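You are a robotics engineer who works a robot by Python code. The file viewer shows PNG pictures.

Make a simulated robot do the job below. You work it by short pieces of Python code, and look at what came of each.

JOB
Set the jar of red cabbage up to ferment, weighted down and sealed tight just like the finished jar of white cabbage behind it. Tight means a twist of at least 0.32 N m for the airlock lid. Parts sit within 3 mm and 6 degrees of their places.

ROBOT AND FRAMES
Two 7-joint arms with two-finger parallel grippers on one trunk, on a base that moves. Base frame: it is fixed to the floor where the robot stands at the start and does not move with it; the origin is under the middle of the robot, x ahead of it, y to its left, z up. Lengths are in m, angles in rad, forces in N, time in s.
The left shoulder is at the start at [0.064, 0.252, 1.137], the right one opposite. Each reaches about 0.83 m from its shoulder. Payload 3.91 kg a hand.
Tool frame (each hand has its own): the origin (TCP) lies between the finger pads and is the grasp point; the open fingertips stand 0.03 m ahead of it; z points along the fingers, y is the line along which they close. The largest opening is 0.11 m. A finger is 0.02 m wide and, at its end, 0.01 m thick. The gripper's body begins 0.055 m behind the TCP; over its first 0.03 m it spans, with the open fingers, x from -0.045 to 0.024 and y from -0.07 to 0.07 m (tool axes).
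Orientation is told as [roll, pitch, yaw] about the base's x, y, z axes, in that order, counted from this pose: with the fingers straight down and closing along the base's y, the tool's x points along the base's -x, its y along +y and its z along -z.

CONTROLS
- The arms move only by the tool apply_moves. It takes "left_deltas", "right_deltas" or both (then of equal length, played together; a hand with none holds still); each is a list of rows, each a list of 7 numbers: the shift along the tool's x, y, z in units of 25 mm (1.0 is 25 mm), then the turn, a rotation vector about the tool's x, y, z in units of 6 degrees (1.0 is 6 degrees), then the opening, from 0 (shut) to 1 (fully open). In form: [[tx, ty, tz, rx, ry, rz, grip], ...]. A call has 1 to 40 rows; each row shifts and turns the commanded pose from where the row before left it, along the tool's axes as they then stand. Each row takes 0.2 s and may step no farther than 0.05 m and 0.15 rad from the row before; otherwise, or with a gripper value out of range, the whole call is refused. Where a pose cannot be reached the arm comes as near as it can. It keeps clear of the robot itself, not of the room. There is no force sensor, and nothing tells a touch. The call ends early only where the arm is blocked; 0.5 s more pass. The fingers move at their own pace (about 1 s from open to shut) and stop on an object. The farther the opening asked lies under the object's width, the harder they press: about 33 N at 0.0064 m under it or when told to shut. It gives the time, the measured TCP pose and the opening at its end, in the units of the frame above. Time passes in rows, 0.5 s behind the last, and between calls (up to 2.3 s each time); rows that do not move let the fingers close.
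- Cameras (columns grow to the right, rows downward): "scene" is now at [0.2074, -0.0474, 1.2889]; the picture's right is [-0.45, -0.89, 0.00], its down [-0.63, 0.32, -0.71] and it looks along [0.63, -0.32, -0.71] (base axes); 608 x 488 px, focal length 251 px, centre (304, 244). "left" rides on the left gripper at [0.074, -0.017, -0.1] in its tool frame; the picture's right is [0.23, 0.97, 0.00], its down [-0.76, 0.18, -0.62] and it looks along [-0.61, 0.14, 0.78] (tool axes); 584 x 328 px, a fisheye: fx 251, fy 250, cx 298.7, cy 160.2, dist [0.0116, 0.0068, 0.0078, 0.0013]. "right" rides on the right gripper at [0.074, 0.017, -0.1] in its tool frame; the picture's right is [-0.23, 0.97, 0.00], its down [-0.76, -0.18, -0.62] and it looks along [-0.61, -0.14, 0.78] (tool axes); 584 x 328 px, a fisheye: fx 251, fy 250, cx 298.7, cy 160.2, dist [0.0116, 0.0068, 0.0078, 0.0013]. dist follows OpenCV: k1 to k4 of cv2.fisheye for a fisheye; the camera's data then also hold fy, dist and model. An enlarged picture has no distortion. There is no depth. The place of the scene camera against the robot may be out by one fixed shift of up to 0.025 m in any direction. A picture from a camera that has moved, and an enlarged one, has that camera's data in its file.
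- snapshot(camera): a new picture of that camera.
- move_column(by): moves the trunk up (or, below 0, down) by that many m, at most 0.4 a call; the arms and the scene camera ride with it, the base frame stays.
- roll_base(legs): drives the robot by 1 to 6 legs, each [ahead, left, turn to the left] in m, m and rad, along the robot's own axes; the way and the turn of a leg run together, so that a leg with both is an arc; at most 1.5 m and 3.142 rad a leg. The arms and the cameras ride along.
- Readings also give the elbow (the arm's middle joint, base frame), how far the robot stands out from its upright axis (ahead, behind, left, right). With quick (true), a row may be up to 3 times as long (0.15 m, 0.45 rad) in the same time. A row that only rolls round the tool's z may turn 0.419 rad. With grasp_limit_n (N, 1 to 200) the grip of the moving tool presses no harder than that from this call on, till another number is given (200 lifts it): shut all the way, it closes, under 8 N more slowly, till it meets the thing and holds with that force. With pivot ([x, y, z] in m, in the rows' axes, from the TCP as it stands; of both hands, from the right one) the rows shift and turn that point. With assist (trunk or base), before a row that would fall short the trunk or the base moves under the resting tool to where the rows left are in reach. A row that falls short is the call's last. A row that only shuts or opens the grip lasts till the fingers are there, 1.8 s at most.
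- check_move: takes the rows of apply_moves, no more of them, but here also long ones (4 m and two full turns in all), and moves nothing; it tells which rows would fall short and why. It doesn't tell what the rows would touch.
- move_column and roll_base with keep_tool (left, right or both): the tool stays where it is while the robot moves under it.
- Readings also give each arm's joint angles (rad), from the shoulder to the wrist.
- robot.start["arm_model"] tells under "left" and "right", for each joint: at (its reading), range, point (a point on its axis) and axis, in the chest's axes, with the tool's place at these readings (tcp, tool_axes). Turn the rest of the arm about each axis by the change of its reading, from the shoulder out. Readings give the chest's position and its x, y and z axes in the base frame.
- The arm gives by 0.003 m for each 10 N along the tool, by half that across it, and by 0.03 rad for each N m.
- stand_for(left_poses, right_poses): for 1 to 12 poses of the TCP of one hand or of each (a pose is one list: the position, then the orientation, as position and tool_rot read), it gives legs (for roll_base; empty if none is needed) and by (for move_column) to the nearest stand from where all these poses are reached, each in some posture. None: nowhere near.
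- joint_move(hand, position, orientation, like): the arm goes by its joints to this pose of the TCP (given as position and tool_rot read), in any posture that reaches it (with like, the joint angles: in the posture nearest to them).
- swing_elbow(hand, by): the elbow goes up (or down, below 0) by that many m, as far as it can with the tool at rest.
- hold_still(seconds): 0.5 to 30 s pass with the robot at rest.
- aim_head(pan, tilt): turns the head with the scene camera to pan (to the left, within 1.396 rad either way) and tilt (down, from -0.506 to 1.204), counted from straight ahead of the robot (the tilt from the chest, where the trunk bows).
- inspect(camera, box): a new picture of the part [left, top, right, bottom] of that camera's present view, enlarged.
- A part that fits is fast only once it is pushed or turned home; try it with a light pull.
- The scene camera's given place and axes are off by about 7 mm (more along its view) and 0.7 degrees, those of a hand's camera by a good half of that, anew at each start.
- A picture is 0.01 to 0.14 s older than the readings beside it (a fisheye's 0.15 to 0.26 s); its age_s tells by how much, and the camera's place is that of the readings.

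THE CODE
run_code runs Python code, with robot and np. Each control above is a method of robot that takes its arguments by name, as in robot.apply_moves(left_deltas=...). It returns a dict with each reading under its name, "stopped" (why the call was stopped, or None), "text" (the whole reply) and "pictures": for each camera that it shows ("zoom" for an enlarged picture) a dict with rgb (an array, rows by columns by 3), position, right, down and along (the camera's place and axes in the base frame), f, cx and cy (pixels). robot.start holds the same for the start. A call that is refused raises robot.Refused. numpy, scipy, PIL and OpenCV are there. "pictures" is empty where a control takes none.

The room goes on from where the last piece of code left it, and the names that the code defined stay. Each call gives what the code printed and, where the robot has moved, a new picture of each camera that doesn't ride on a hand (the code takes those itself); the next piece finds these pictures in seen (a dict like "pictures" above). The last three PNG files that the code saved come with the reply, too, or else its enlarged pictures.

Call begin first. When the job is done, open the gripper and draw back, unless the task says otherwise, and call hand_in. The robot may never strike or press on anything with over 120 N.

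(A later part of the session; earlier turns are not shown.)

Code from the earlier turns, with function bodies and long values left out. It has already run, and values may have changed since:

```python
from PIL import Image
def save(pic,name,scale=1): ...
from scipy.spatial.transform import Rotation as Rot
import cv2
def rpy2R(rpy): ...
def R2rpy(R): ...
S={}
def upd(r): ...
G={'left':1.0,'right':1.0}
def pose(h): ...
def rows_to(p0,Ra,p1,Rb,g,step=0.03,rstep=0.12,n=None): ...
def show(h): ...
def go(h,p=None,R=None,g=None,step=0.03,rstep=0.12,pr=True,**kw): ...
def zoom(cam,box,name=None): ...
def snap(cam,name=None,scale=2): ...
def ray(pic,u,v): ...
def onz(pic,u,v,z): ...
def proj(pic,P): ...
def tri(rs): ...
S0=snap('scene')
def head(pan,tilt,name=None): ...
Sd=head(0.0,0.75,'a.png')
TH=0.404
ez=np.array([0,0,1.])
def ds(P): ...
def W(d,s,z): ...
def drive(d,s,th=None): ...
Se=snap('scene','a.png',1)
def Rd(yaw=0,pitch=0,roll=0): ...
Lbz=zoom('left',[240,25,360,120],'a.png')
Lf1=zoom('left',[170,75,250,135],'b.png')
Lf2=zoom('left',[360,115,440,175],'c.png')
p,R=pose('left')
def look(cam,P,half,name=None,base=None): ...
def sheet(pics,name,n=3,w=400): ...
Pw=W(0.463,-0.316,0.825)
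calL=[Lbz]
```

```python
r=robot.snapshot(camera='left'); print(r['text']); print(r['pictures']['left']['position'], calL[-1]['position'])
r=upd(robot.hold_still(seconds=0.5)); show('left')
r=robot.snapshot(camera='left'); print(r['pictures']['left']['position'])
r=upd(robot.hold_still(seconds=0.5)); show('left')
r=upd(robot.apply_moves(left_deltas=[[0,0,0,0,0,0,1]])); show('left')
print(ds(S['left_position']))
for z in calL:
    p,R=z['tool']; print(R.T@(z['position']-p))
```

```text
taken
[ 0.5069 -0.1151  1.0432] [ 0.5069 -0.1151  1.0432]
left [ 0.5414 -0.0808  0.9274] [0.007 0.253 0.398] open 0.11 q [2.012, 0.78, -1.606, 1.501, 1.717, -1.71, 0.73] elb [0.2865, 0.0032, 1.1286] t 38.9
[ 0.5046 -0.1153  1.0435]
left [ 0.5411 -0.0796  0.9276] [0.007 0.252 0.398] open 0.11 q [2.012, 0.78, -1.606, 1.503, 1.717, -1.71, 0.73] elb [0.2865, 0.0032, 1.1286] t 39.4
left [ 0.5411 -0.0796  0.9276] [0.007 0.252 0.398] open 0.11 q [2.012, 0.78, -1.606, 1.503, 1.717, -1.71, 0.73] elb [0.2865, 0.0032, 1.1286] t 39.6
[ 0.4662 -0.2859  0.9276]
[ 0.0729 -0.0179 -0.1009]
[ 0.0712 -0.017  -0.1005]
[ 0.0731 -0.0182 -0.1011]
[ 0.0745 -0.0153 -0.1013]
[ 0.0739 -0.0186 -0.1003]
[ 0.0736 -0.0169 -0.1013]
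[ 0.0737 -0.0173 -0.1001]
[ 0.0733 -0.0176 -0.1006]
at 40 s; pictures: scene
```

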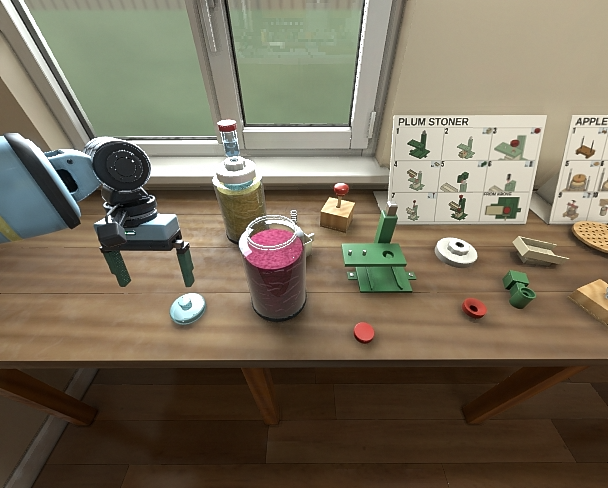

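```python
from scipy.optimize import least_squares
def camR(z): return np.stack([z['right'],z['down'],z['along']],1)
MOUNT={}
MOUNT['left']=(np.array([0.074,-0.017,-0.1]),Rot.from_matrix([z['tool'][1].T@camR(z) for z in calL]).mean().as_matrix())
print(MOUNT['left'])
print([np.round(Rot.from_matrix(MOUNT['left'][1].T@z['tool'][1].T@camR(z)).as_rotvec(),4) for z in calL])
CAL={'left':np.zeros(6),'right':np.zeros(6),'scene':np.zeros(6)}
def fix(z,c=None,extra=None):
    """picture with averaged pose and the calibrated mount"""
    cam=z.get('cam','scene'); c=CAL[cam] if c is None else c
    o=np.array(z['position'],float); Rc=Rot.from_matrix(camR(z)).as_matrix()
    if 'tool' in z and cam in MOUNT:
        p,R=z['tool']; o=0.5*(o+p+R@MOUNT[cam][0]); Rc=Rot.from_matrix([Rc,R@MOUNT[cam][1]]).mean().as_matrix()
    o=o+Rc@c[:3]; Rc=Rc@Rot.from_rotvec(c[3:6]).as_matrix()
    if extra is not None: o=o+extra[:3]; Rc=Rot.from_rotvec(extra[3:]).as_matrix()@Rc
    q=dict(z); q.update(position=o,right=Rc[:,0],down=Rc[:,1],along=Rc[:,2]); return q
def rays(z,uv):
    uv=np.atleast_2d(uv).astype(float)
    d=np.stack([(uv[:,0]-z['cx'])/z['f'],(uv[:,1]-z['cy'])/z['f'],np.ones(len(uv))],1)@camR(z).T
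    return np.array(z['position']),d/np.linalg.norm(d,axis=1)[:,None]
def sil_res(z,uv,c,r,h,rho):
    """c centre of a rounded cylinder, r radius, h half height"""
    o,d=rays(z,uv); t0=d@(c-o)
    def sdf(t):
        P=o+d*t[:,None]-c; a=np.hypot(P[:,0],P[:,1])-r+rho; b=np.abs(P[:,2])-h+rho
        return np.hypot(np.maximum(a,0),np.maximum(b,0))+np.minimum(np.maximum(a,b),0)-rho
    lo=t0-0.1;hi=t0+0.1
    for _ in range(32):
        m1=lo+(hi-lo)*0.382;m2=lo+(hi-lo)*0.618;k=sdf(m1)<sdf(m2)
        hi=np.where(k,m2,hi);lo=np.where(k,lo,m1)
    return sdf((lo+hi)/2)
def contour(mask,n=60):
    m=cv2.morphologyEx(mask.astype(np.uint8),cv2.MORPH_OPEN,np.ones((5,5),np.uint8))
    cs,_=cv2.findContours(m,cv2.RETR_EXTERNAL,cv2.CHAIN_APPROX_NONE)
    H,Wd=m.shape
    c=max(cs,key=lambda c:cv2.contourArea(c)*(1 if cv2.pointPolygonTest(c,(Wd/2,H/2),False)>=0 else 0.2))[:,0,:].astype(float)
    c=c[np.linspace(0,len(c)-1,n,endpoint=False).astype(int)]
    return c[(c[:,0]>2)&(c[:,0]<Wd-3)&(c[:,1]>2)&(c[:,1]<H-3)]+0.5
def wmask(z):
    a=cv2.GaussianBlur(np.asarray(z['rgb']).astype(np.float32),(0,0),1); return (a[...,1]-a[...,0]>-8)&(a[...,1]>70)
conL=[contour(wmask(z)) for z in calL]
def finger_res(h,c,obs,g):
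    out=[]
    for z,(sx,sy),uv in obs:
        # in the tool frame
        Rm=MOUNT[h][1]; o=MOUNT[h][0]+Rm@c[:3]; Rc=Rm@Rot.from_rotvec(c[3:6]).as_matrix()
        P=Rc.T@(np.array([sx*g[0],sy*g[1],g[2]])-o)
        out+=[(P[0]/P[2]-(uv[0]-z['cx'])/z['f'])*P[2],(P[1]/P[2]-(uv[1]-z['cy'])/z['f'])*P[2]]
    return np.array(out)
fobsL=[(Lf1,(1,-1),(351,224)),(Lf1,(-1,-1),(349,412)),(Lf2,(1,1),(231,200)),(Lf2,(-1,1),(146,350))]
def fitL(usef=True):
    n=len(calL)
    def f(x):
        c=x[:6];cen=x[6:9];r,h,rho=x[9:12];g=x[12:15];ex=x[15:].reshape(n,6)
        res=[sil_res(fix(z,c,e),uv,cen,r,h,rho)/0.0004 for z,uv,e in zip(calL,conL,ex)]
        res=[np.sign(q)*np.sqrt(2*(np.sqrt(1+q*q)-1)) for q in res]
        res+= [ex[:,:3].ravel()/0.0006,ex[:,3:].ravel()/0.0015,c[:3]/0.003,c[3:]/0.005,(g-[0.01,0.055,0.03])/0.0007,[(rho-0.003)/0.002]]
        if usef: res.append(finger_res('left',c,fobsL,g)/0.0002)
        return np.concatenate(res)
    x0=np.r_[np.zeros(6),Pw,0.034,0.008,0.003,0.01,0.055,0.03,np.zeros(6*n)]
    s=least_squares(f,x0,x_scale=0.001,diff_step=None,max_nfev=25)
    x=s.x; sd=np.sqrt(np.diag(np.linalg.inv(s.jac.T@s.jac)))
    print('cal',x[:6],'sd',sd[:6],'\ncen',ds(x[6:9]),sd[6:9],'r,h,rho',x[9:12],'g',x[12:15],'cost',s.cost); print(x[15:].reshape(n,6))
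    print(finger_res('left',x[:6],fobsL,x[12:15]))
    return x
x1=fitL(False); x2=fitL(True)
```

```text
(array([ 0.074, -0.017, -0.1  ]), array([[ 0.2278, -0.7611, -0.6073],
       [ 0.9737,  0.1787,  0.1413],
       [ 0.001 , -0.6235,  0.7818]]))
[array([ 0.0017,  0.0005, -0.0025]), array([-0.0005, -0.0003,  0.0015]), array([-0.0016,  0.0014, -0.0011]), array([ 0.0014, -0.0011, -0.0007]), array([-0.0003, -0.0002, -0.0004]), array([-0.0011,  0.0002,  0.003 ]), array([ 0.0007, -0.0006,  0.0001]), array([-0.0003,  0.    ,  0.0001])]
cal [-0.004   0.0032 -0.0052 -0.0011  0.0015  0.0035] sd [0.0001 0.0002 0.0002 0.0004 0.0004 0.0007] 
cen [ 0.4642 -0.3116  0.81  ] [0.0001 0.0002 0.0003] r,h,rho [ 0.036   0.0056 -0.0013] g [0.01  0.055 0.03 ] cost 63.49481579181408
[[-0.0004  0.0001 -0.0003  0.0003  0.0006  0.0002]
 [-0.0008 -0.0001 -0.0001 -0.0002  0.001  -0.0001]
 [ 0.0002 -0.0008  0.0002 -0.0007 -0.0004  0.    ]
 [ 0.0005  0.0002  0.0004 -0.     -0.0003  0.    ]
 [-0.0012 -0.0001 -0.0012 -0.0005  0.0014  0.0001]
 [-0.0005  0.0005  0.0005  0.001   0.0007  0.0001]
 [ 0.0006  0.001  -0.0003  0.0002  0.0009  0.0005]
 [ 0.0015 -0.0006  0.0011 -0.0006 -0.0025 -0.0003]]
[ 0.0015 -0.0016  0.0015 -0.0019 -0.0033 -0.0029 -0.0033 -0.0027]
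cal [-0.0059  0.0005 -0.0032 -0.0041  0.007   0.0048] sd [0.0005 0.0006 0.001  0.0029 0.0028 0.0015] 
cen [ 0.4643 -0.3119  0.8076] [0.0003 0.0003 0.0009] r,h,rho [0.0362 0.0099 0.0066] g [0.0099 0.0565 0.0293] cost 59.54542374266918
[[-0.0002  0.0004 -0.0006  0.0004  0.0006  0.0002]
 [-0.0003  0.0001 -0.0003  0.      0.0005  0.    ]
 [ 0.     -0.0007  0.0003 -0.0008  0.     -0.    ]
 [ 0.0002 -0.0001  0.0003  0.0001 -0.     -0.    ]
 [-0.0008 -0.0003 -0.0012 -0.0009  0.0013  0.0002]
 [-0.0003  0.0002  0.0005  0.0005  0.0004  0.0002]
 [-0.0007  0.0006 -0.0001  0.0008  0.0013  0.0009]
 [ 0.002  -0.0002  0.0011 -0.0002 -0.0034 -0.0003]]
[ 0.      0.0001 -0.0001  0.     -0.     -0.0001 -0.0001 -0.    ]
at 40 s; pictures: none, as the robot has not moved
```

```python
CAL['left']=x2[:6].copy(); xL=x2
C={h:pose(h) for h in('left','right')}
def resync(h): C[h]=pose(h)
def go(h,p=None,R=None,g=None,step=0.03,rstep=0.12,pr=True,blend=0.35,n=None,pad=1,**kw):
    p0,Ra=C[h]
    p=p0 if p is None else np.array(p,float)
    R=Ra if R is None else R
    if g is not None: G[h]=g
    rows=rows_to(p0,Ra,p,R,G[h],step,rstep,n)+[[0,0,0,0,0,0,G[h]]]*pad
    for i in range(0,len(rows),40):
        r=upd(robot.apply_moves(**{h+'_deltas':rows[i:i+40]},**kw))
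        if r['stopped']: break
    pm,Rm=pose(h)
    if r['stopped'] or np.linalg.norm(pm-p)>0.012 and blend>0:
        print('!!',r['text']); C[h]=(pm,Rm)
    else:
        C[h]=(p+blend*(pm-p),R@Rot.from_rotvec(blend*Rot.from_matrix(R.T@Rm).as_rotvec()).as_matrix())
    if pr: print(h,'dsz',ds(pm),'err',ds(pm-p)*1000,'rot',Rot.from_matrix(Rm@R.T).as_rotvec(),'open',S[h+'_opening'],'q',S[h+'_joint angles'],'t',S['time_s'])
    return r
go('left',W(0.42,-0.25,1.0),Rd())
Pc=W(0.405,-0.683,0.808)
go('right',W(0.39,-0.72,1.10),Rd())
calR=[look('right',Pc,0.04)]
Rf1=zoom('right',[170,115,250,175],'b.png');Rf2=zoom('right',[360,75,440,135],'c.png')
for (dd,ss,zz,yaw,pit) in [(0,-0.02,0.92,0,0),(0,-0.03,0.93,-0.8,0),(0,-0.01,0.92,0.8,0),(0,-0.01,0.92,1.6,0),(0,-0.03,1.03,1.6,0),(0,-0.02,0.93,2.3,0),(-0.04,-0.02,0.92,0.3,-0.5),(0.0,-0.03,0.92,0,0.25)]:
    r=go('right',Pc*[1,1,0]+W(dd,ss,zz),Rd(yaw,pit),rstep=0.14)
    if r['stopped']: break
    calR.append(look('right',Pc,0.035))
sheet(calR,'a.png',3,300)
```

```text
left dsz [ 0.4203 -0.2506  1.001 ] err [ 0.3255 -0.6044  1.    ] rot [-0.0007  0.0041 -0.    ] open 0.11 q [2.122, 1.059, -1.531, 1.888, 1.653, -1.674, 0.841] t 41.0
right dsz [ 0.3917 -0.7203  1.0989] err [ 1.6993 -0.2607 -1.1   ] rot [0.0025 0.0043 0.001 ] open 0.11 q [-0.424, 2.552, 1.182, 1.859, 2.114, -1.449, 1.115] t 43.8
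right dsz [ 0.4072 -0.7031  0.9183] err [ 2.2044 -0.072  -1.7   ] rot [ 0.0013 -0.0005  0.002 ] open 0.11 q [-0.942, 2.562, 1.288, 1.897, 1.641, -1.346, 1.281] t 45.6
right dsz [ 0.4046 -0.7132  0.9318] err [-0.3733 -0.1717  1.8   ] rot [ 0.0009 -0.0004 -0.001 ] open 0.11 q [-0.911, 2.531, 1.269, 1.916, 1.662, -1.34, 2.068] t 47.2
right dsz [ 0.4041 -0.6939  0.9206] err [-0.8501 -0.9358  0.6   ] rot [-0.0012  0.0026  0.003 ] open 0.11 q [-1.073, 2.56, 1.445, 1.892, 1.566, -1.461, 0.503] t 50.0
right dsz [ 0.4052 -0.6941  0.922 ] err [ 0.1874 -1.053   2.    ] rot [-0.0009 -0.0004 -0.004 ] open 0.11 q [-1.096, 2.56, 1.482, 1.895, 1.55, -1.489, -0.29] t 51.6
right dsz [ 0.4043 -0.7116  1.0309] err [-0.6899  1.3774  0.9   ] rot [-0.0009 -0.0004 -0.004 ] open 0.11 q [-0.829, 2.519, 1.471, 1.887, 1.806, -1.564, -0.354] t 53.0
right dsz [ 0.4027 -0.7041  0.9312] err [-2.2591 -1.1001  1.2   ] rot [-0.0063  0.0007  0.003 ] open 0.11 q [-0.963, 2.548, 1.342, 1.906, 1.635, -1.396, -1.016] t 54.5
right dsz [ 0.3647 -0.7027  0.9194] err [-0.2867  0.2578 -0.6   ] rot [ 0.0059 -0.0042 -0.003 ] open 0.11 q [-0.93, 2.41, 1.178, 2.375, 0.937, -1.206, 1.503] t 57.9
right dsz [ 0.4057 -0.7157  0.9191] err [ 0.7188 -2.705  -0.9   ] rot [0.0057 0.0014 0.0015] open 0.11 q [-1.161, 2.562, 1.539, 1.717, 1.744, -1.618, 1.131] t 60.5
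at 60 s; pictures: scene, b.png, c.png, a.png
```

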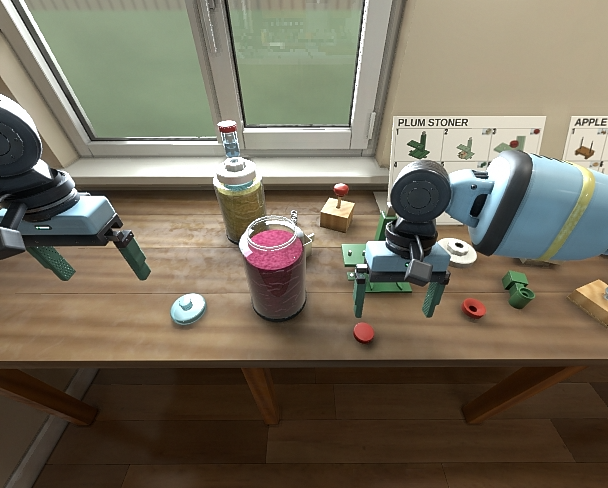

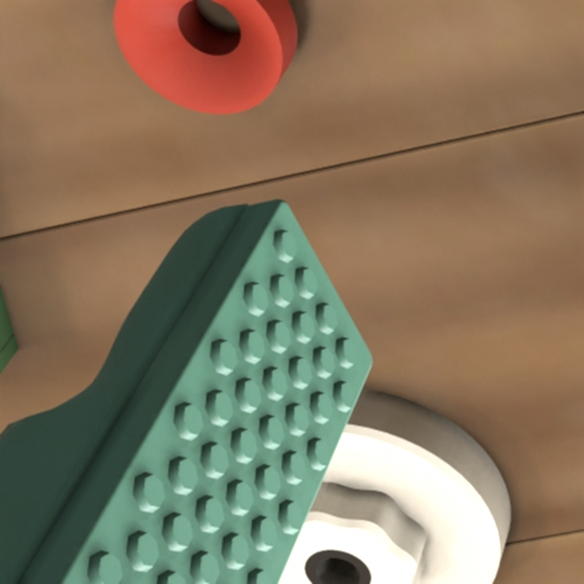

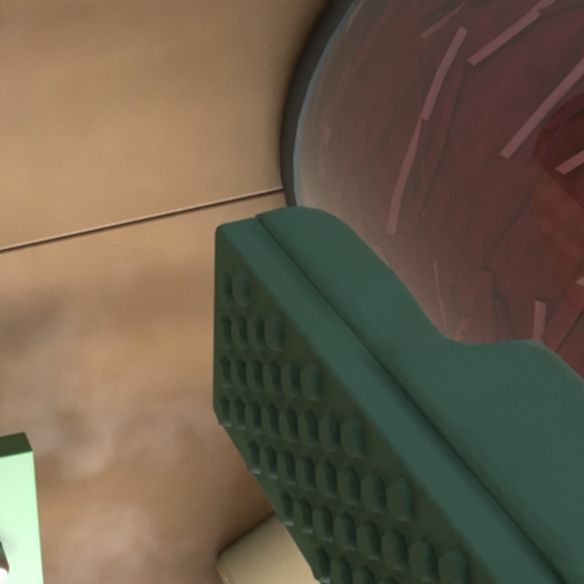

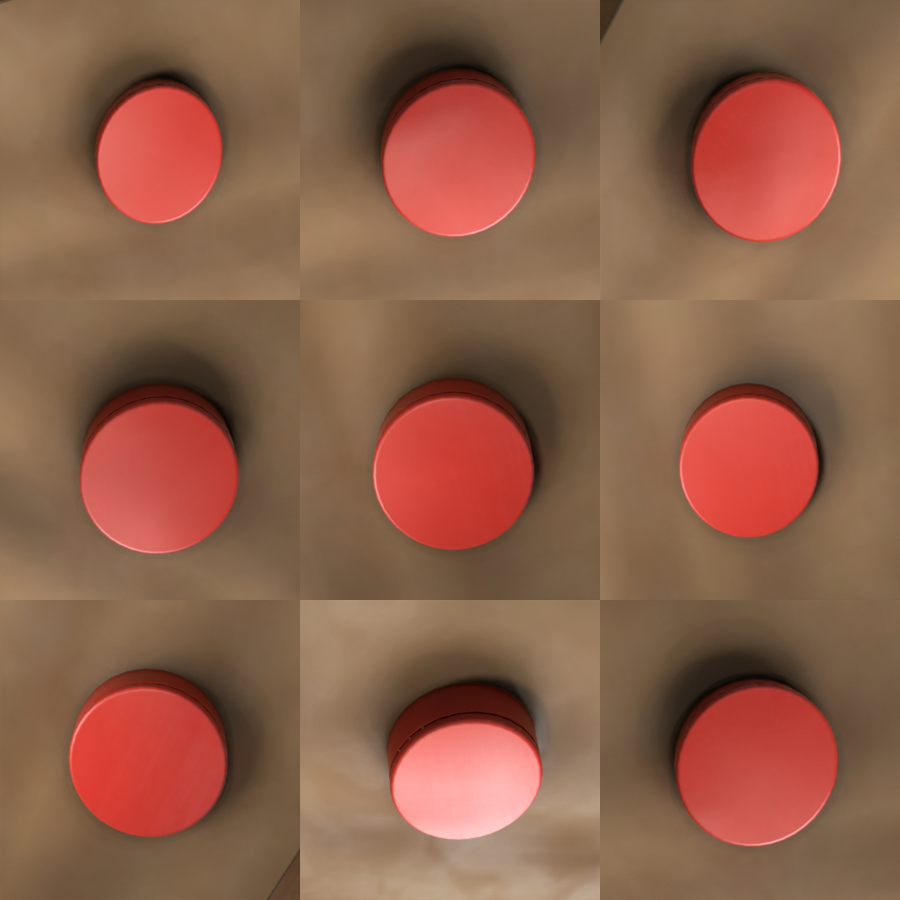

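```python
MOUNT['right']=(np.array([0.074,0.017,-0.1]),Rot.from_matrix([z['tool'][1].T@camR(z) for z in calR]).mean().as_matrix())
print(MOUNT['right'])
# the two mounts mirror each other: pool them
Mi=np.diag([1,-1,1.]); Mc=np.diag([-1,1,1.])
Rl=Rot.from_matrix([MOUNT['left'][1],Mi@MOUNT['right'][1]@Mc]).mean().as_matrix()
print(Rot.from_matrix(Rl.T@MOUNT['left'][1]).as_rotvec())
def rmask(z):
    a=cv2.GaussianBlur(np.asarray(z['rgb']).astype(np.float32),(0,0),1)
    return ((a[...,0]>1.9*a[...,1])&(a[...,0]>35))|((a[...,0]>200)&(a[...,0]-a[...,1]>30)&(a[...,1]-a[...,2]<14))
conR=[contour(rmask(z)) for z in calR]
fobsR=[(Rf1,(1,-1),(284,199)),(Rf1,(-1,-1),(373,360)),(Rf2,(1,1),(216,226)),(Rf2,(-1,1),(213,412))]
def fitcal(hn,pics,cons,fobs,x0,rho0):
    n=len(pics)
    def f(x):
        c=x[:6];cen=x[6:9];r,h,rho=x[9:12];g=x[12:15];ex=x[15:].reshape(n,6)
        res=[sil_res(fix(z,c,e),uv,cen,r,h,rho)/0.0004 for z,uv,e in zip(pics,cons,ex)]
        res=[np.sign(q)*np.sqrt(2*(np.sqrt(1+q*q)-1)) for q in res]
        res+= [ex[:,:3].ravel()/0.0006,ex[:,3:].ravel()/0.0015,c[:3]/0.003,c[3:]/0.005,(g-[0.0099,0.0563,0.0295])/0.0005,[(rho-rho0)/0.0005]]
        res.append(finger_res(hn,c,fobs,g)/0.0002)
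        return np.concatenate(res)
    def jac(x):
        f0=f(x); return np.stack([(f(x+1e-5*e)-f0)/1e-5 for e in np.eye(len(x))],1)
    s=least_squares(f,np.r_[x0,0.01,0.056,0.03,np.zeros(6*n)],jac=jac,x_scale=0.001,max_nfev=20)
    x=s.x; sd=np.sqrt(np.diag(np.linalg.inv(s.jac.T@s.jac)))
    print('cal',x[:6],'sd',sd[:6],'\ncen',ds(x[6:9]),sd[6:9],'r,h,rho',x[9:12],'g',x[12:15],'cost',s.cost); print(x[15:].reshape(n,6))
    return x
xR=fitcal('right',calR,conR,fobsR,np.r_[np.zeros(6),Pc,0.018,0.007,0.001],0.001)
CAL['right']=xR[:6].copy()
```

```text
(array([ 0.074,  0.017, -0.1  ]), array([[-0.2271, -0.7617, -0.6069],
       [ 0.9739, -0.1769, -0.1424],
       [ 0.0012, -0.6233,  0.7819]]))
[-0.0001 -0.0006 -0.001 ]
cal [ 0.0014 -0.0006  0.0022 -0.0051 -0.0062  0.0001] sd [0.0005 0.0005 0.0009 0.0026 0.0026 0.0015] 
cen [ 0.4065 -0.6803  0.8078] [0.0003 0.0003 0.0009] r,h,rho [0.0193 0.0073 0.0014] g [0.0098 0.0566 0.0293] cost 62.761709880112136
[[ 0.0009  0.0002 -0.0002  0.0005 -0.0021 -0.0002]
 [ 0.0002  0.0001  0.0026  0.0006 -0.0012 -0.    ]
 [-0.0014 -0.0007 -0.0008 -0.0009  0.0021 -0.0003]
 [ 0.0004 -0.0007 -0.0011 -0.0014 -0.0002 -0.0003]
 [ 0.0004  0.0004 -0.0006  0.0002 -0.0006 -0.0003]
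 [-0.0005 -0.      0.0002 -0.      0.0013  0.0004]
 [ 0.0004  0.0008  0.0013  0.0017  0.     -0.0005]
 [ 0.0002 -0.0003 -0.0009 -0.001   0.0007 -0.0003]
 [-0.0002  0.0005 -0.0005  0.0006  0.0005  0.0002]]
at 60 s; pictures: none, as the robot has not moved
```

```python
go('right',W(0.39,-0.80,1.10),Rd())
Pm=W(0.492,-0.507,0.995)
go('left',W(0.42,-0.27,1.09),Rd())
mouthL=[]
for (dd,ss,zz,yaw,pit) in [(-0.02,0.03,1.09,0,0),(0.0,0.0,1.08,-0.8,0),(0,0,1.08,0.8,0),(0,0,1.08,1.6,0),(-0.09,0.0,1.08,0,-0.3)]:
    r=go('left',Pm*[1,1,0]+W(dd,ss,zz),Rd(yaw,pit),rstep=0.14)
    if r['stopped']: break
    mouthL.append(look('left',Pm,0.075))
sheet(mouthL[:2],'a.png',2,584);sheet(mouthL[2:4],'b.png',2,584);save(mouthL[4],'c.png')
```

```text
right dsz [ 0.3912 -0.7982  1.103 ] err [1.2435 1.8479 3.    ] rot [-0.0034  0.0029  0.002 ] open 0.11 q [-0.653, 2.302, 1.482, 1.906, 1.939, -1.707, 1.07] t 62.4
left dsz [ 0.4209 -0.27    1.0908] err [0.8548 0.0284 0.8   ] rot [-0.0013  0.0005  0.001 ] open 0.11 q [2.272, 0.969, -1.452, 1.81, 1.782, -1.843, 0.885] t 63.8
left dsz [ 0.4733 -0.4793  1.0907] err [ 1.2752 -2.3324  0.7   ] rot [0.0005 0.0013 0.001 ] open 0.11 q [2.285, 0.387, -1.501, 1.47, 1.787, -1.756, 1.117] t 65.9
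left dsz [ 0.491  -0.5075  1.0804] err [-0.9601 -0.4818  0.4   ] rot [ 0.0025 -0.0043  0.    ] open 0.11 q [2.241, 0.29, -1.468, 1.353, 1.724, -1.768, 0.293] t 67.5
left dsz [ 0.4916 -0.5074  1.0803] err [-0.3825 -0.4025  0.3   ] rot [-0.0019  0.0007  0.002 ] open 0.11 q [2.258, 0.29, -1.534, 1.347, 1.766, -1.716, 1.883] t 70.2
left dsz [ 0.4917 -0.5055  1.0792] err [-0.3185  1.5277 -0.8   ] rot [-0.0014 -0.0018  0.006 ] open 0.11 q [2.267, 0.293, -1.567, 1.349, 1.785, -1.693, 2.681] t 71.7
left dsz [ 0.4012 -0.5072  1.0798] err [-0.7609 -0.1549 -0.2   ] rot [ 0.0029 -0.002   0.0006] open 0.11 q [2.323, 0.45, -1.497, 1.957, 1.583, -1.641, 1.511] t 74.6
at 75 s; pictures: scene, a.png, b.png, c.png
```

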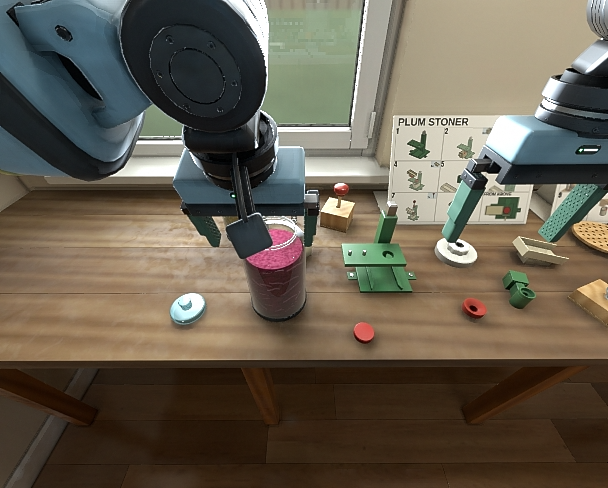

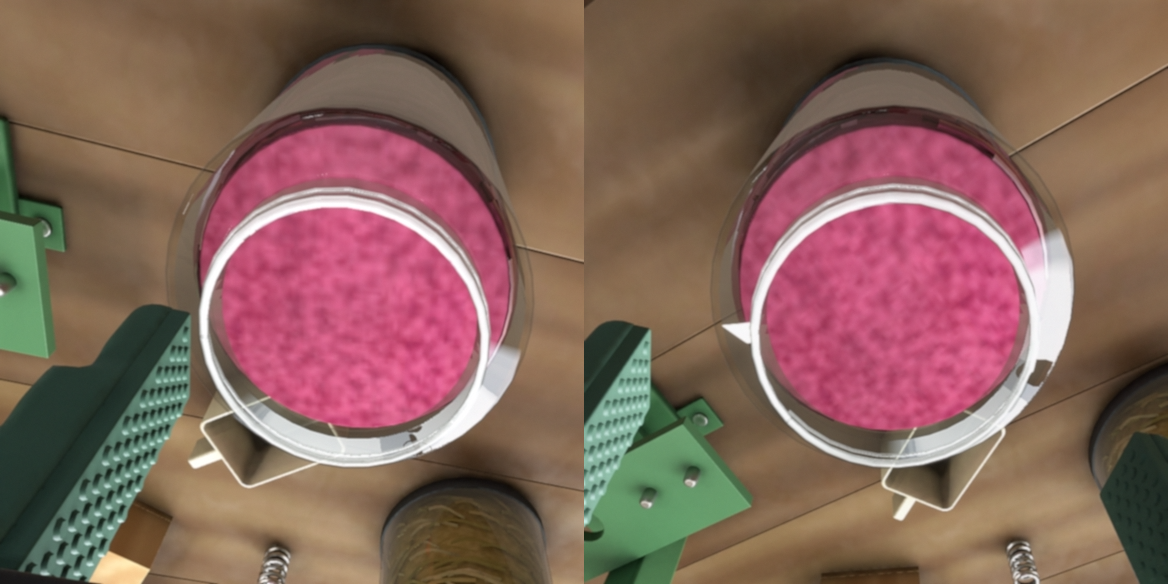

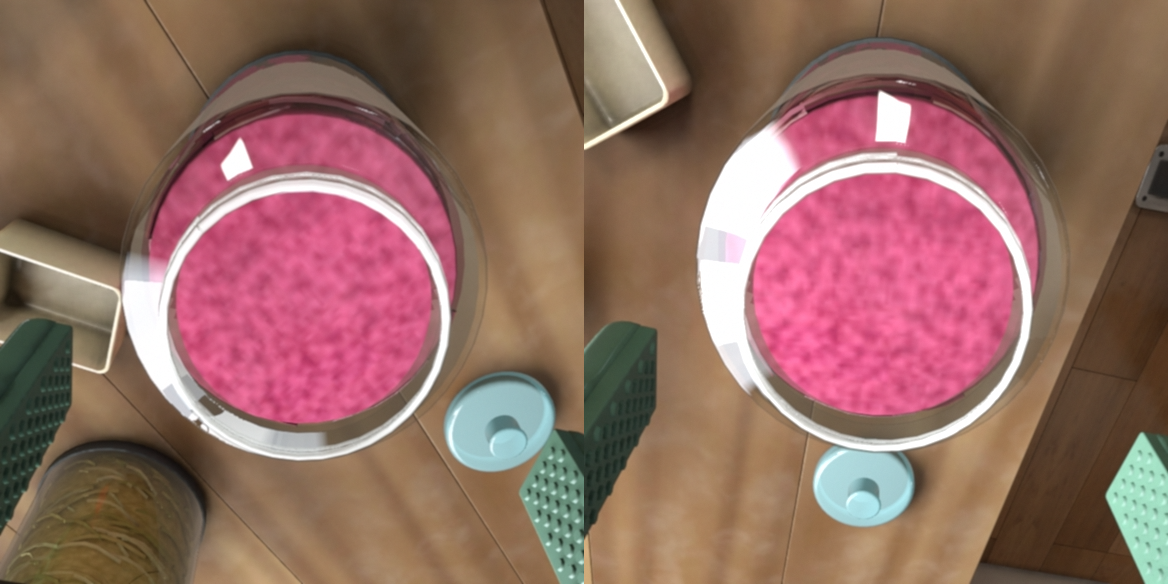

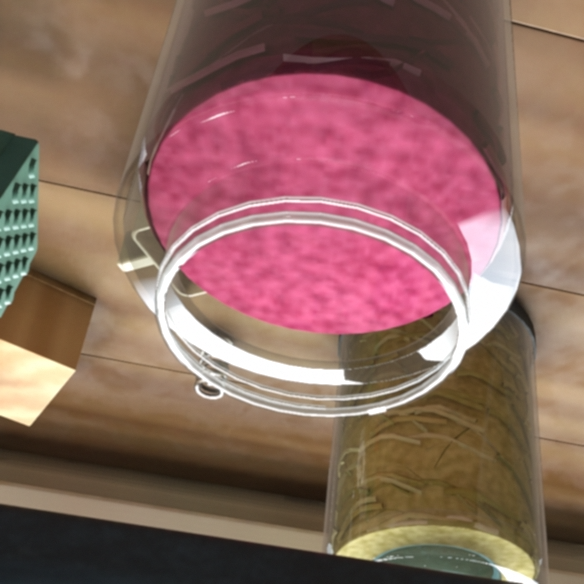

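```python
def circ_res(z,uv,c,r):
    o,d=rays(z,uv); P=o+d*((c[2]-o[2])/d[:,2])[:,None]; rad=P[:,:2]-c[:2]; n=np.linalg.norm(rad,axis=1)
    u=rad/n[:,None]; k=(d[:,:2]*u).sum(1)/d[:,2]
    return (n-r)/np.sqrt(1+k*k)
def fitcirc(obs,c0,r0,zfix=None,rfix=None):
    obs=[(fix(z),np.array(uv,float)) for z,uv in obs]
    def f(x):
        res=[circ_res(z,uv,x[:3],x[3])*1000 for z,uv in obs]
        if zfix is not None: res.append([(x[2]-zfix)*1e5])
        if rfix is not None: res.append([(x[3]-rfix)*1e5])
        return np.concatenate(res)
    s=least_squares(f,np.r_[c0,r0],x_scale=0.001,loss='soft_l1',f_scale=0.5)
    print('circle dsz',ds(s.x[:3]),'r %.4f rms mm %.2f'%(s.x[3],np.sqrt(np.mean(s.fun**2))))
    return s.x[:3],s.x[3]
def circle(c,r,n=72):
    a=np.linspace(0,2*np.pi,n,endpoint=False); return np.array(c)+r*np.stack([np.cos(a),np.sin(a),0*a],1)
def over(z,items,fixed=False):
    q=z if fixed else fix(z); im=np.ascontiguousarray(z['rgb']).astype(np.uint8).copy()
    cols=[(0,255,0),(0,0,255),(255,255,0),(255,0,255),(0,255,255),(255,0,0)]
    for i,P in enumerate(items):
        for u,v in proj(q,P):
            if abs(u)<5000 and abs(v)<5000: cv2.circle(im,(int(round((u-.5)*16)),int(round((v-.5)*16))),20,cols[i%6],-1,cv2.LINE_AA,4)
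    return im
rim=[[(205,320),(330,203),(484,335),(360,461)],[(174,330),(311,197),(451,330),(316,462)],[(165,325),(305,186),(445,322),(305,455)],[(163,300),(301,168),(442,305),(301,445)],[(161,300),(300,218),(462,325),(320,411)]]
Jc,Jr=fitcirc(list(zip(mouthL,rim)),Pm,0.04)
for z,uv in zip(mouthL,rim): fitcirc([(z,uv)],Pm,0.04,zfix=Jc[2])
cab=[[(201,260),(350,124),(510,280),(360,427)],[(156,280),(310,124),(316,429)],[(152,260),(305,112),(455,270),(305,424)],[(301,97),(454,260),(301,414)],[(148,190),(320,74),(502,225),(340,333)]]
Kc,Kr=fitcirc(list(zip(mouthL,cab)),Pm-[0,0,0.04],0.05)
ims=[over(z,[circle(Jc,Jr),circle(Kc,Kr),circle([Jc[0],Jc[1],0.802],0.057)]) for z in mouthL]
sheet([ims[0],ims[4]],'a.png',2,584)
go('left',W(0.40,-0.25,1.08),Rd())
Sf=snap('scene')
sj=look('scene',W(0.492,-0.507,0.92),0.125,'b.png')
sw=look('scene',W(0.73,-0.405,1.02),0.10,'c.png')
```

```text
circle dsz [ 0.4946 -0.507   1.0008] r 0.0414 rms mm 1.20
circle dsz [ 0.4935 -0.5044  1.0008] r 0.0414 rms mm 0.15
circle dsz [ 0.4966 -0.5084  1.0008] r 0.0416 rms mm 0.14
circle dsz [ 0.4942 -0.5062  1.0008] r 0.0417 rms mm 0.03
circle dsz [ 0.495  -0.5076  1.0008] r 0.0410 rms mm 0.31
circle dsz [ 0.4947 -0.5075  1.0008] r 0.0418 rms mm 0.06
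circle dsz [ 0.495  -0.5065  0.9596] r 0.0533 rms mm 1.37
left dsz [ 0.4014 -0.2495  1.0768] err [ 1.4426  0.508  -3.2   ] rot [-0.0031  0.0074  0.001 ] open 0.11 q [2.211, 1.065, -1.429, 1.895, 1.763, -1.833, 0.869] t 77.1
at 77 s; pictures: scene, a.png, b.png, c.png
```

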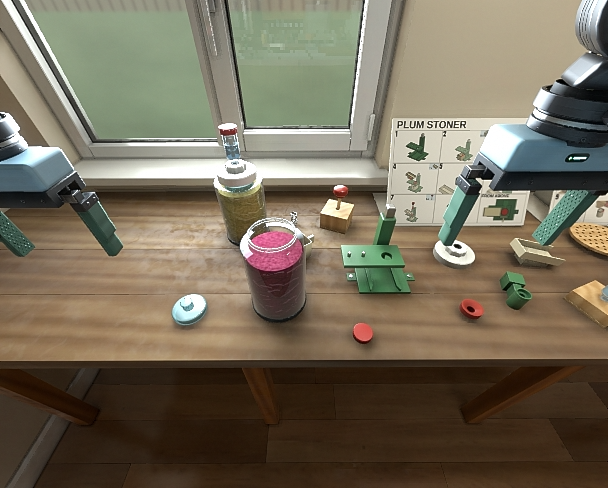

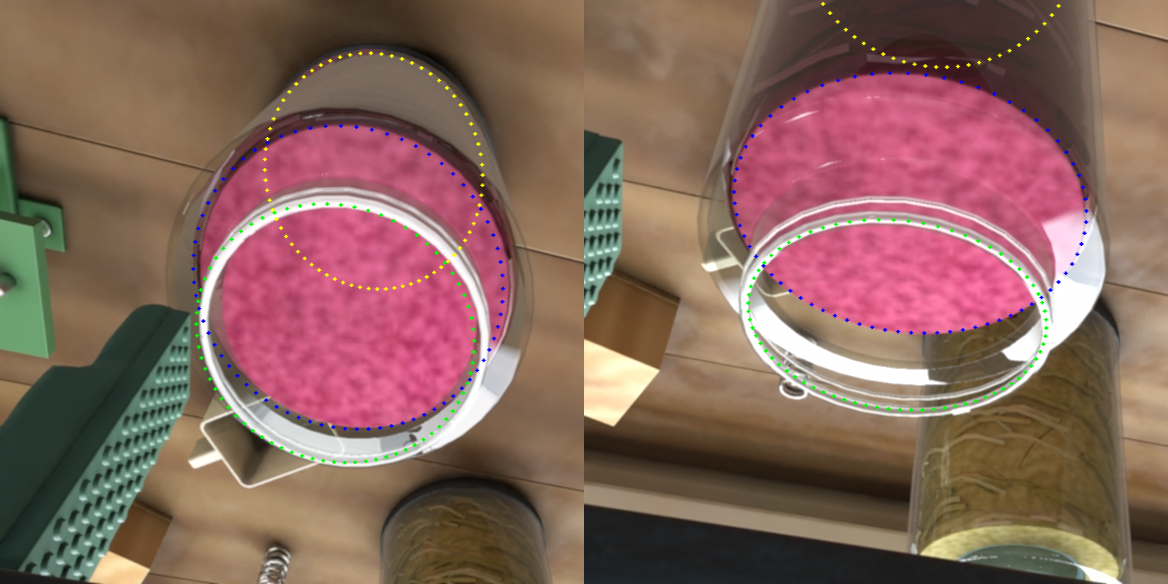

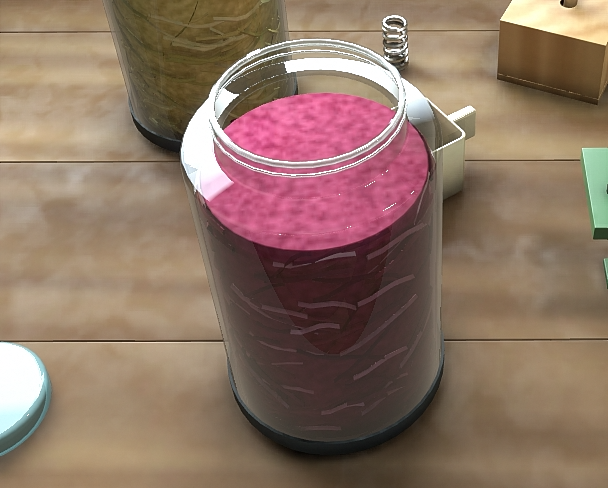

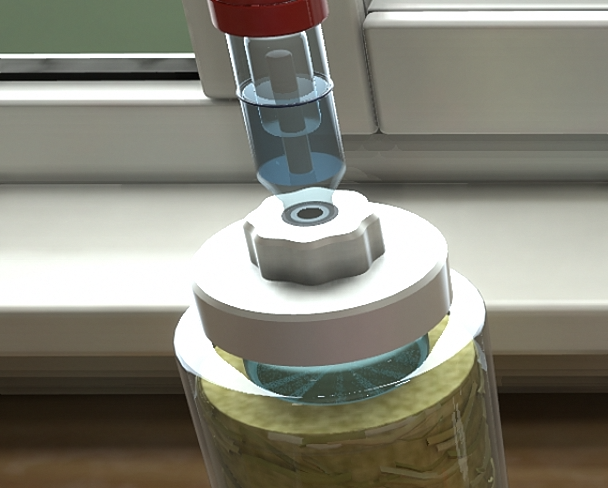

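```python
def settle(t=1.0): return upd(robot.hold_still(seconds=t))
Pw=xL[6:9].copy()
go('left',W(0.40,-0.27,0.93),Rd(0,-0.5))
go('left',W(0.38,-0.29,0.89),Rd(0,-0.85)); settle()
wz=look('left',Pw+[0,0,0.01],0.05,'a.png')
save(snap('left'),'b.png',2)
ims=[over(z,[circle([Pw[0],Pw[1],0.80],0.036),circle([Pw[0],Pw[1],0.816],0.036),circle([Pw[0],Pw[1],0.835],0.012,24)]) for z in (calL[6],wz)]
sheet(ims,'c.png',2,584)
```

```text
left dsz [ 0.3965 -0.2699  0.9308] err [-3.4763  0.0986  0.8   ] rot [-0.0024  0.0011  0.001 ] open 0.11 q [1.881, 1.255, -1.534, 2.337, 1.002, -1.304, 1.164] t 78.6
left dsz [ 0.3794 -0.2905  0.8925] err [-0.5672 -0.5449  2.5   ] rot [-0.0018 -0.0008  0.0017] open 0.11 q [1.696, 1.262, -1.703, 2.499, 0.262, -1.241, 1.531] t 79.7
at 81 s; pictures: scene, a.png, b.png, c.png
```

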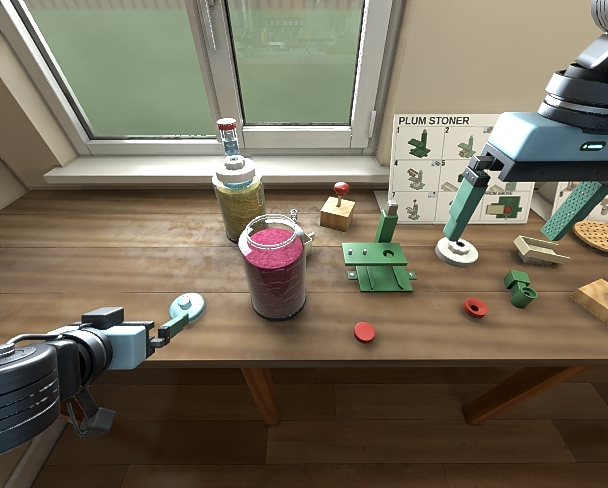

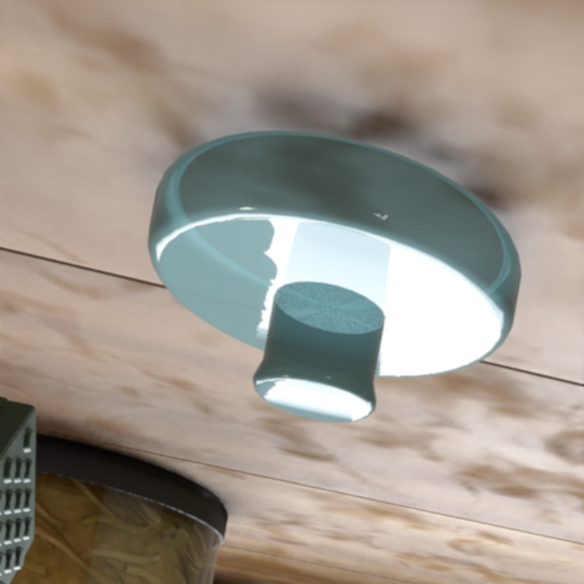

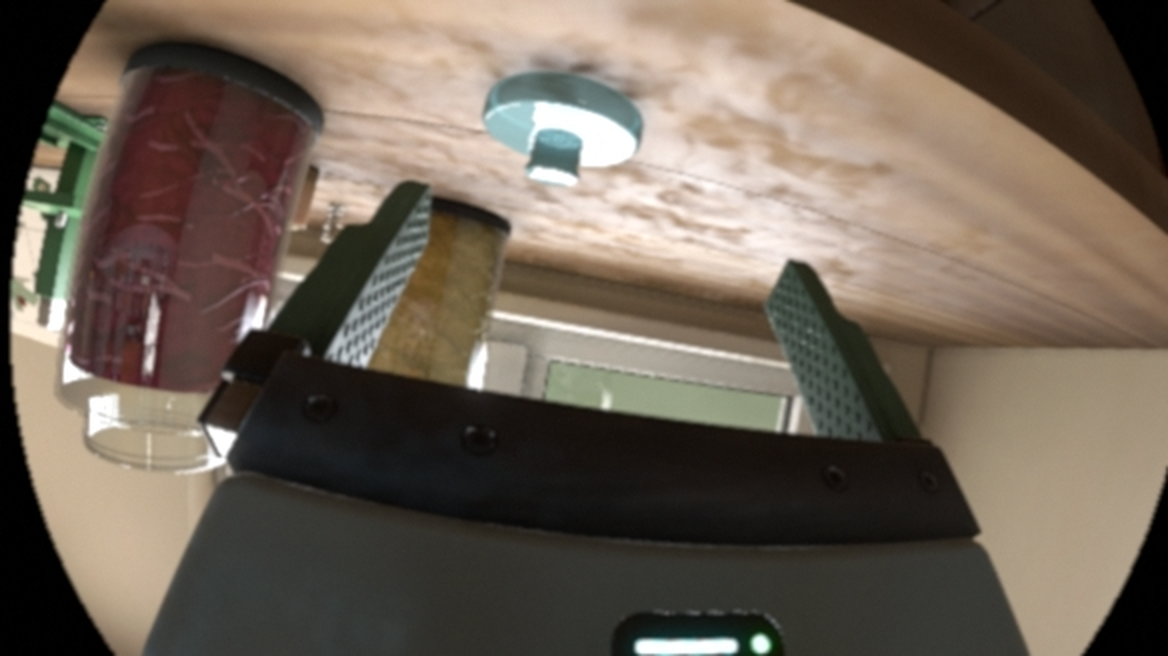

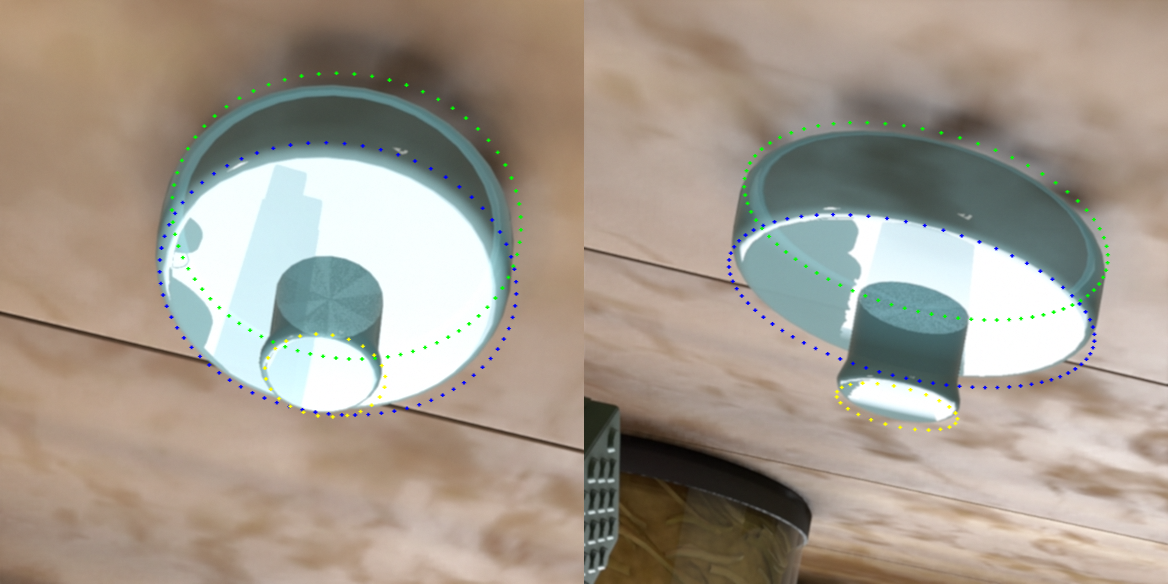

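```python
go('left',W(0.47,-0.33,1.03),Rd(0,-0.9))
go('left',W(0.55,-0.36,1.06),Rd(0,-1.0)); settle()
b=snap('left','a.png')
fz1=look('left',W(0.728,-0.40,0.99),0.07,'b.png',b)
fz2=look('left',W(0.728,-0.40,1.06),0.06,'c.png',b)
```

```text
left dsz [ 0.4709 -0.3303  1.031 ] err [ 0.8707 -0.2886  1.    ] rot [-0.0003 -0.0023  0.0034] open 0.11 q [1.976, 1.037, -1.477, 2.295, 0.71, -1.367, 1.339] t 82.5
left dsz [ 0.55   -0.3607  1.0631] err [-0.0294 -0.7337  3.1   ] rot [ 0.0013 -0.0016 -0.0022] open 0.11 q [2.021, 0.855, -1.466, 2.037, 0.66, -1.299, 1.281] t 83.9
at 85 s; pictures: scene, a.png, b.png, c.png
```

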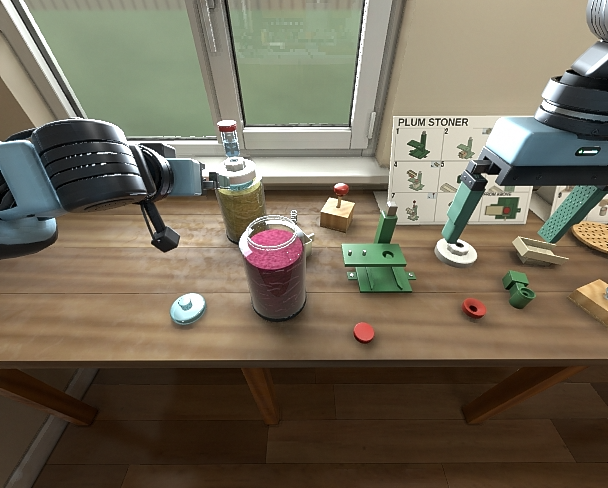

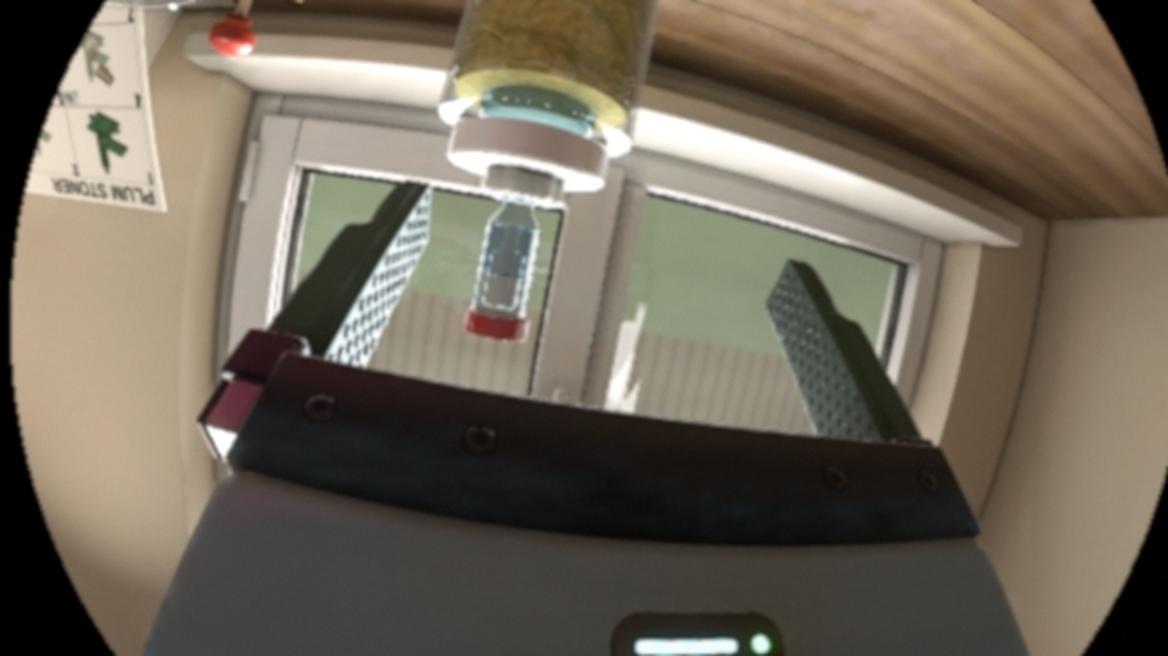

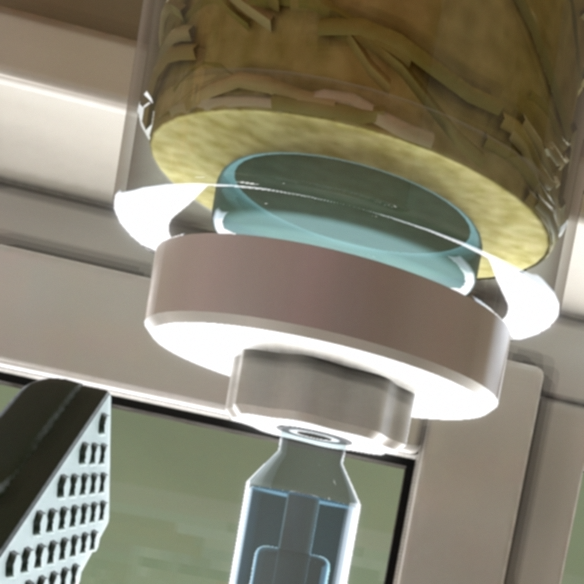

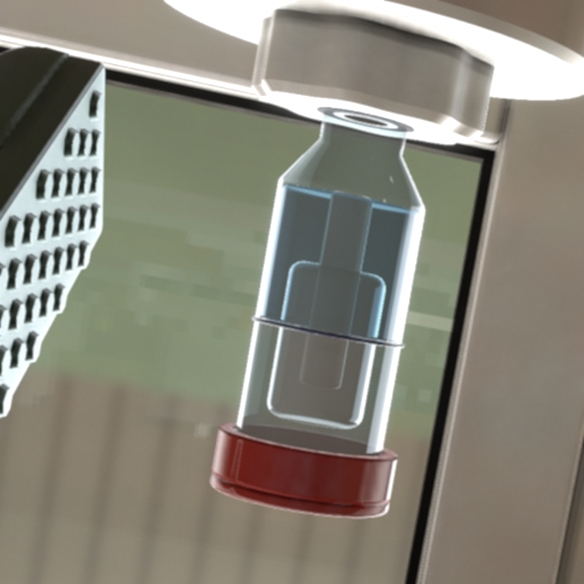

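```python
Fc,_=fitcirc([(fz1,[(152,140),(175,116),(230,108),(320,117),(400,140),(500,187),(551,248),(500,277),(190,192)])],W(0.728,-0.40,0.96),0.053,rfix=Kr)
def rect(z,axis,z0,z1,half,ppm=4000,grid=True):
    """the picture laid on the upright plane through axis that faces the camera"""
    q=fix(z); v=np.array(axis[:2])-q['position'][:2]; v/=np.linalg.norm(v); rt=np.array([v[1],-v[0],0])
    xs=np.arange(-half,half,1/ppm); zs=np.arange(z1,z0,-1/ppm)
    X,Z=np.meshgrid(xs,zs); P=np.array([axis[0],axis[1],0])+X[...,None]*rt+Z[...,None]*ez
    uv=proj(q,P.reshape(-1,3)).reshape(*X.shape,2).astype(np.float32)-0.5
    im=cv2.remap(np.asarray(z['rgb']).astype(np.uint8),uv[...,0],uv[...,1],cv2.INTER_CUBIC)
    if grid:
        for zz in np.arange(np.ceil(z0*200)/200,z1,0.005):
            y=int(round((z1-zz)*ppm)); big=abs(zz*100-round(zz*100))<1e-6
            cv2.line(im,(0,y),(16 if big else 8,y),(255,255,0),1); cv2.line(im,(len(xs)//2-4,y),(len(xs)//2+4,y),(255,0,0) if big else (0,200,0),1)
            if big: cv2.putText(im,'%.2f'%zz,(18,y+4),0,0.4,(255,255,0),1)
        for xx in np.arange(-np.floor(half*100),half*100)/100:
            x=int(round((xx+half)*ppm)); cv2.line(im,(x,0),(x,10),(255,255,0),1); cv2.line(im,(x,len(zs)-10),(x,len(zs)),(255,255,0),1)
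    return im
a=rect(fz1,Fc,0.94,1.12,0.065,5000); b=rect(fz2,Fc,0.94,1.12,0.05,5000)
Image.fromarray(np.hstack([a,b])).save('a.png')
print(fix(fz1)['position'])
```

```text
circle dsz [ 0.7246 -0.3983  0.959 ] r 0.0533 rms mm 0.42
[ 0.5396 -0.1867  1.0555]
at 85 s; pictures: a.png
```

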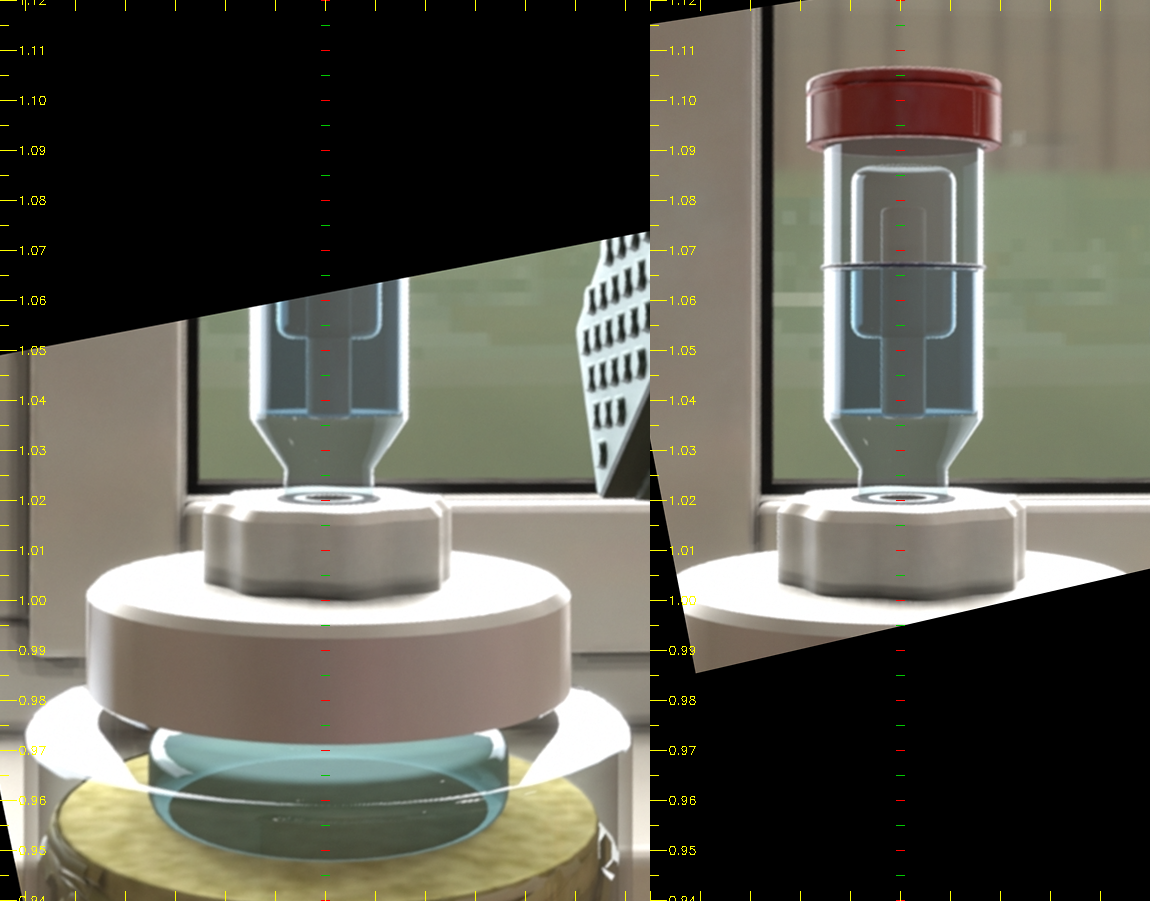

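```python
go('left',W(0.46,-0.31,1.03),Rd(0,-0.6))
go('left',[Pw[0],Pw[1],0.95],Rd(),g=0.55)
go('left',[Pw[0],Pw[1],0.885],Rd(),step=0.02); settle()
def fitsil(obs,c0,r,h,rho,zfree=False):
    obs=[(fix(z),uv) for z,uv in obs]
    def f(x):
        c=np.array([x[0],x[1],x[2] if zfree else c0[2]])
        return np.concatenate([sil_res(z,uv,c,r,h,rho)*1000 for z,uv in obs]+[[(x[2]-c0[2])*10]])
    def jac(x):
        f0=f(x); return np.stack([(f(x+1e-5*e)-f0)/1e-5 for e in np.eye(3)],1)
    s=least_squares(f,np.array(c0,float),jac=jac,x_scale=0.001,loss='soft_l1',f_scale=0.3)
    print('sil dsz',ds(s.x),'median res mm %.2f'%np.median(np.abs(s.fun))); return s.x
z=look('left',Pw,0.05)
c=fitsil([(z,contour(wmask(z)))],Pw,*xL[9:12])
p,R=pose('left'); print('in tool',R.T@(c-p), ds(p))
save({'rgb':over(z,[circle([c[0],c[1],0.808],0.036),circle([c[0],c[1],0.832],0.012,24)])},'a.png')
```

```text
left dsz [ 0.4617 -0.3143  1.0289] err [ 1.7175 -4.3036 -1.1   ] rot [-0.0058  0.003  -0.0038] open 0.11 q [2.082, 1.038, -1.443, 2.168, 1.14, -1.436, 1.145] t 86.2
left dsz [ 0.4626 -0.3122  0.9502] err [-1.7082 -0.278   0.2   ] rot [-0.003  0.002 -0.004] open 0.0605 q [2.007, 0.85, -1.508, 1.749, 1.559, -1.607, 0.899] t 87.8
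left dsz [ 0.4637 -0.3109  0.8821] err [-0.6195  0.9966 -2.9   ] rot [0.0024 0.0021 0.006 ] open 0.0605 q [1.902, 0.838, -1.569, 1.724, 1.463, -1.489, 0.901] t 89.3
sil dsz [ 0.4647 -0.3118  0.8076] median res mm 0.07
in tool [-0.0012 -0.0015  0.0745] [ 0.4635 -0.3105  0.8821]
at 90 s; pictures: scene, a.png
```

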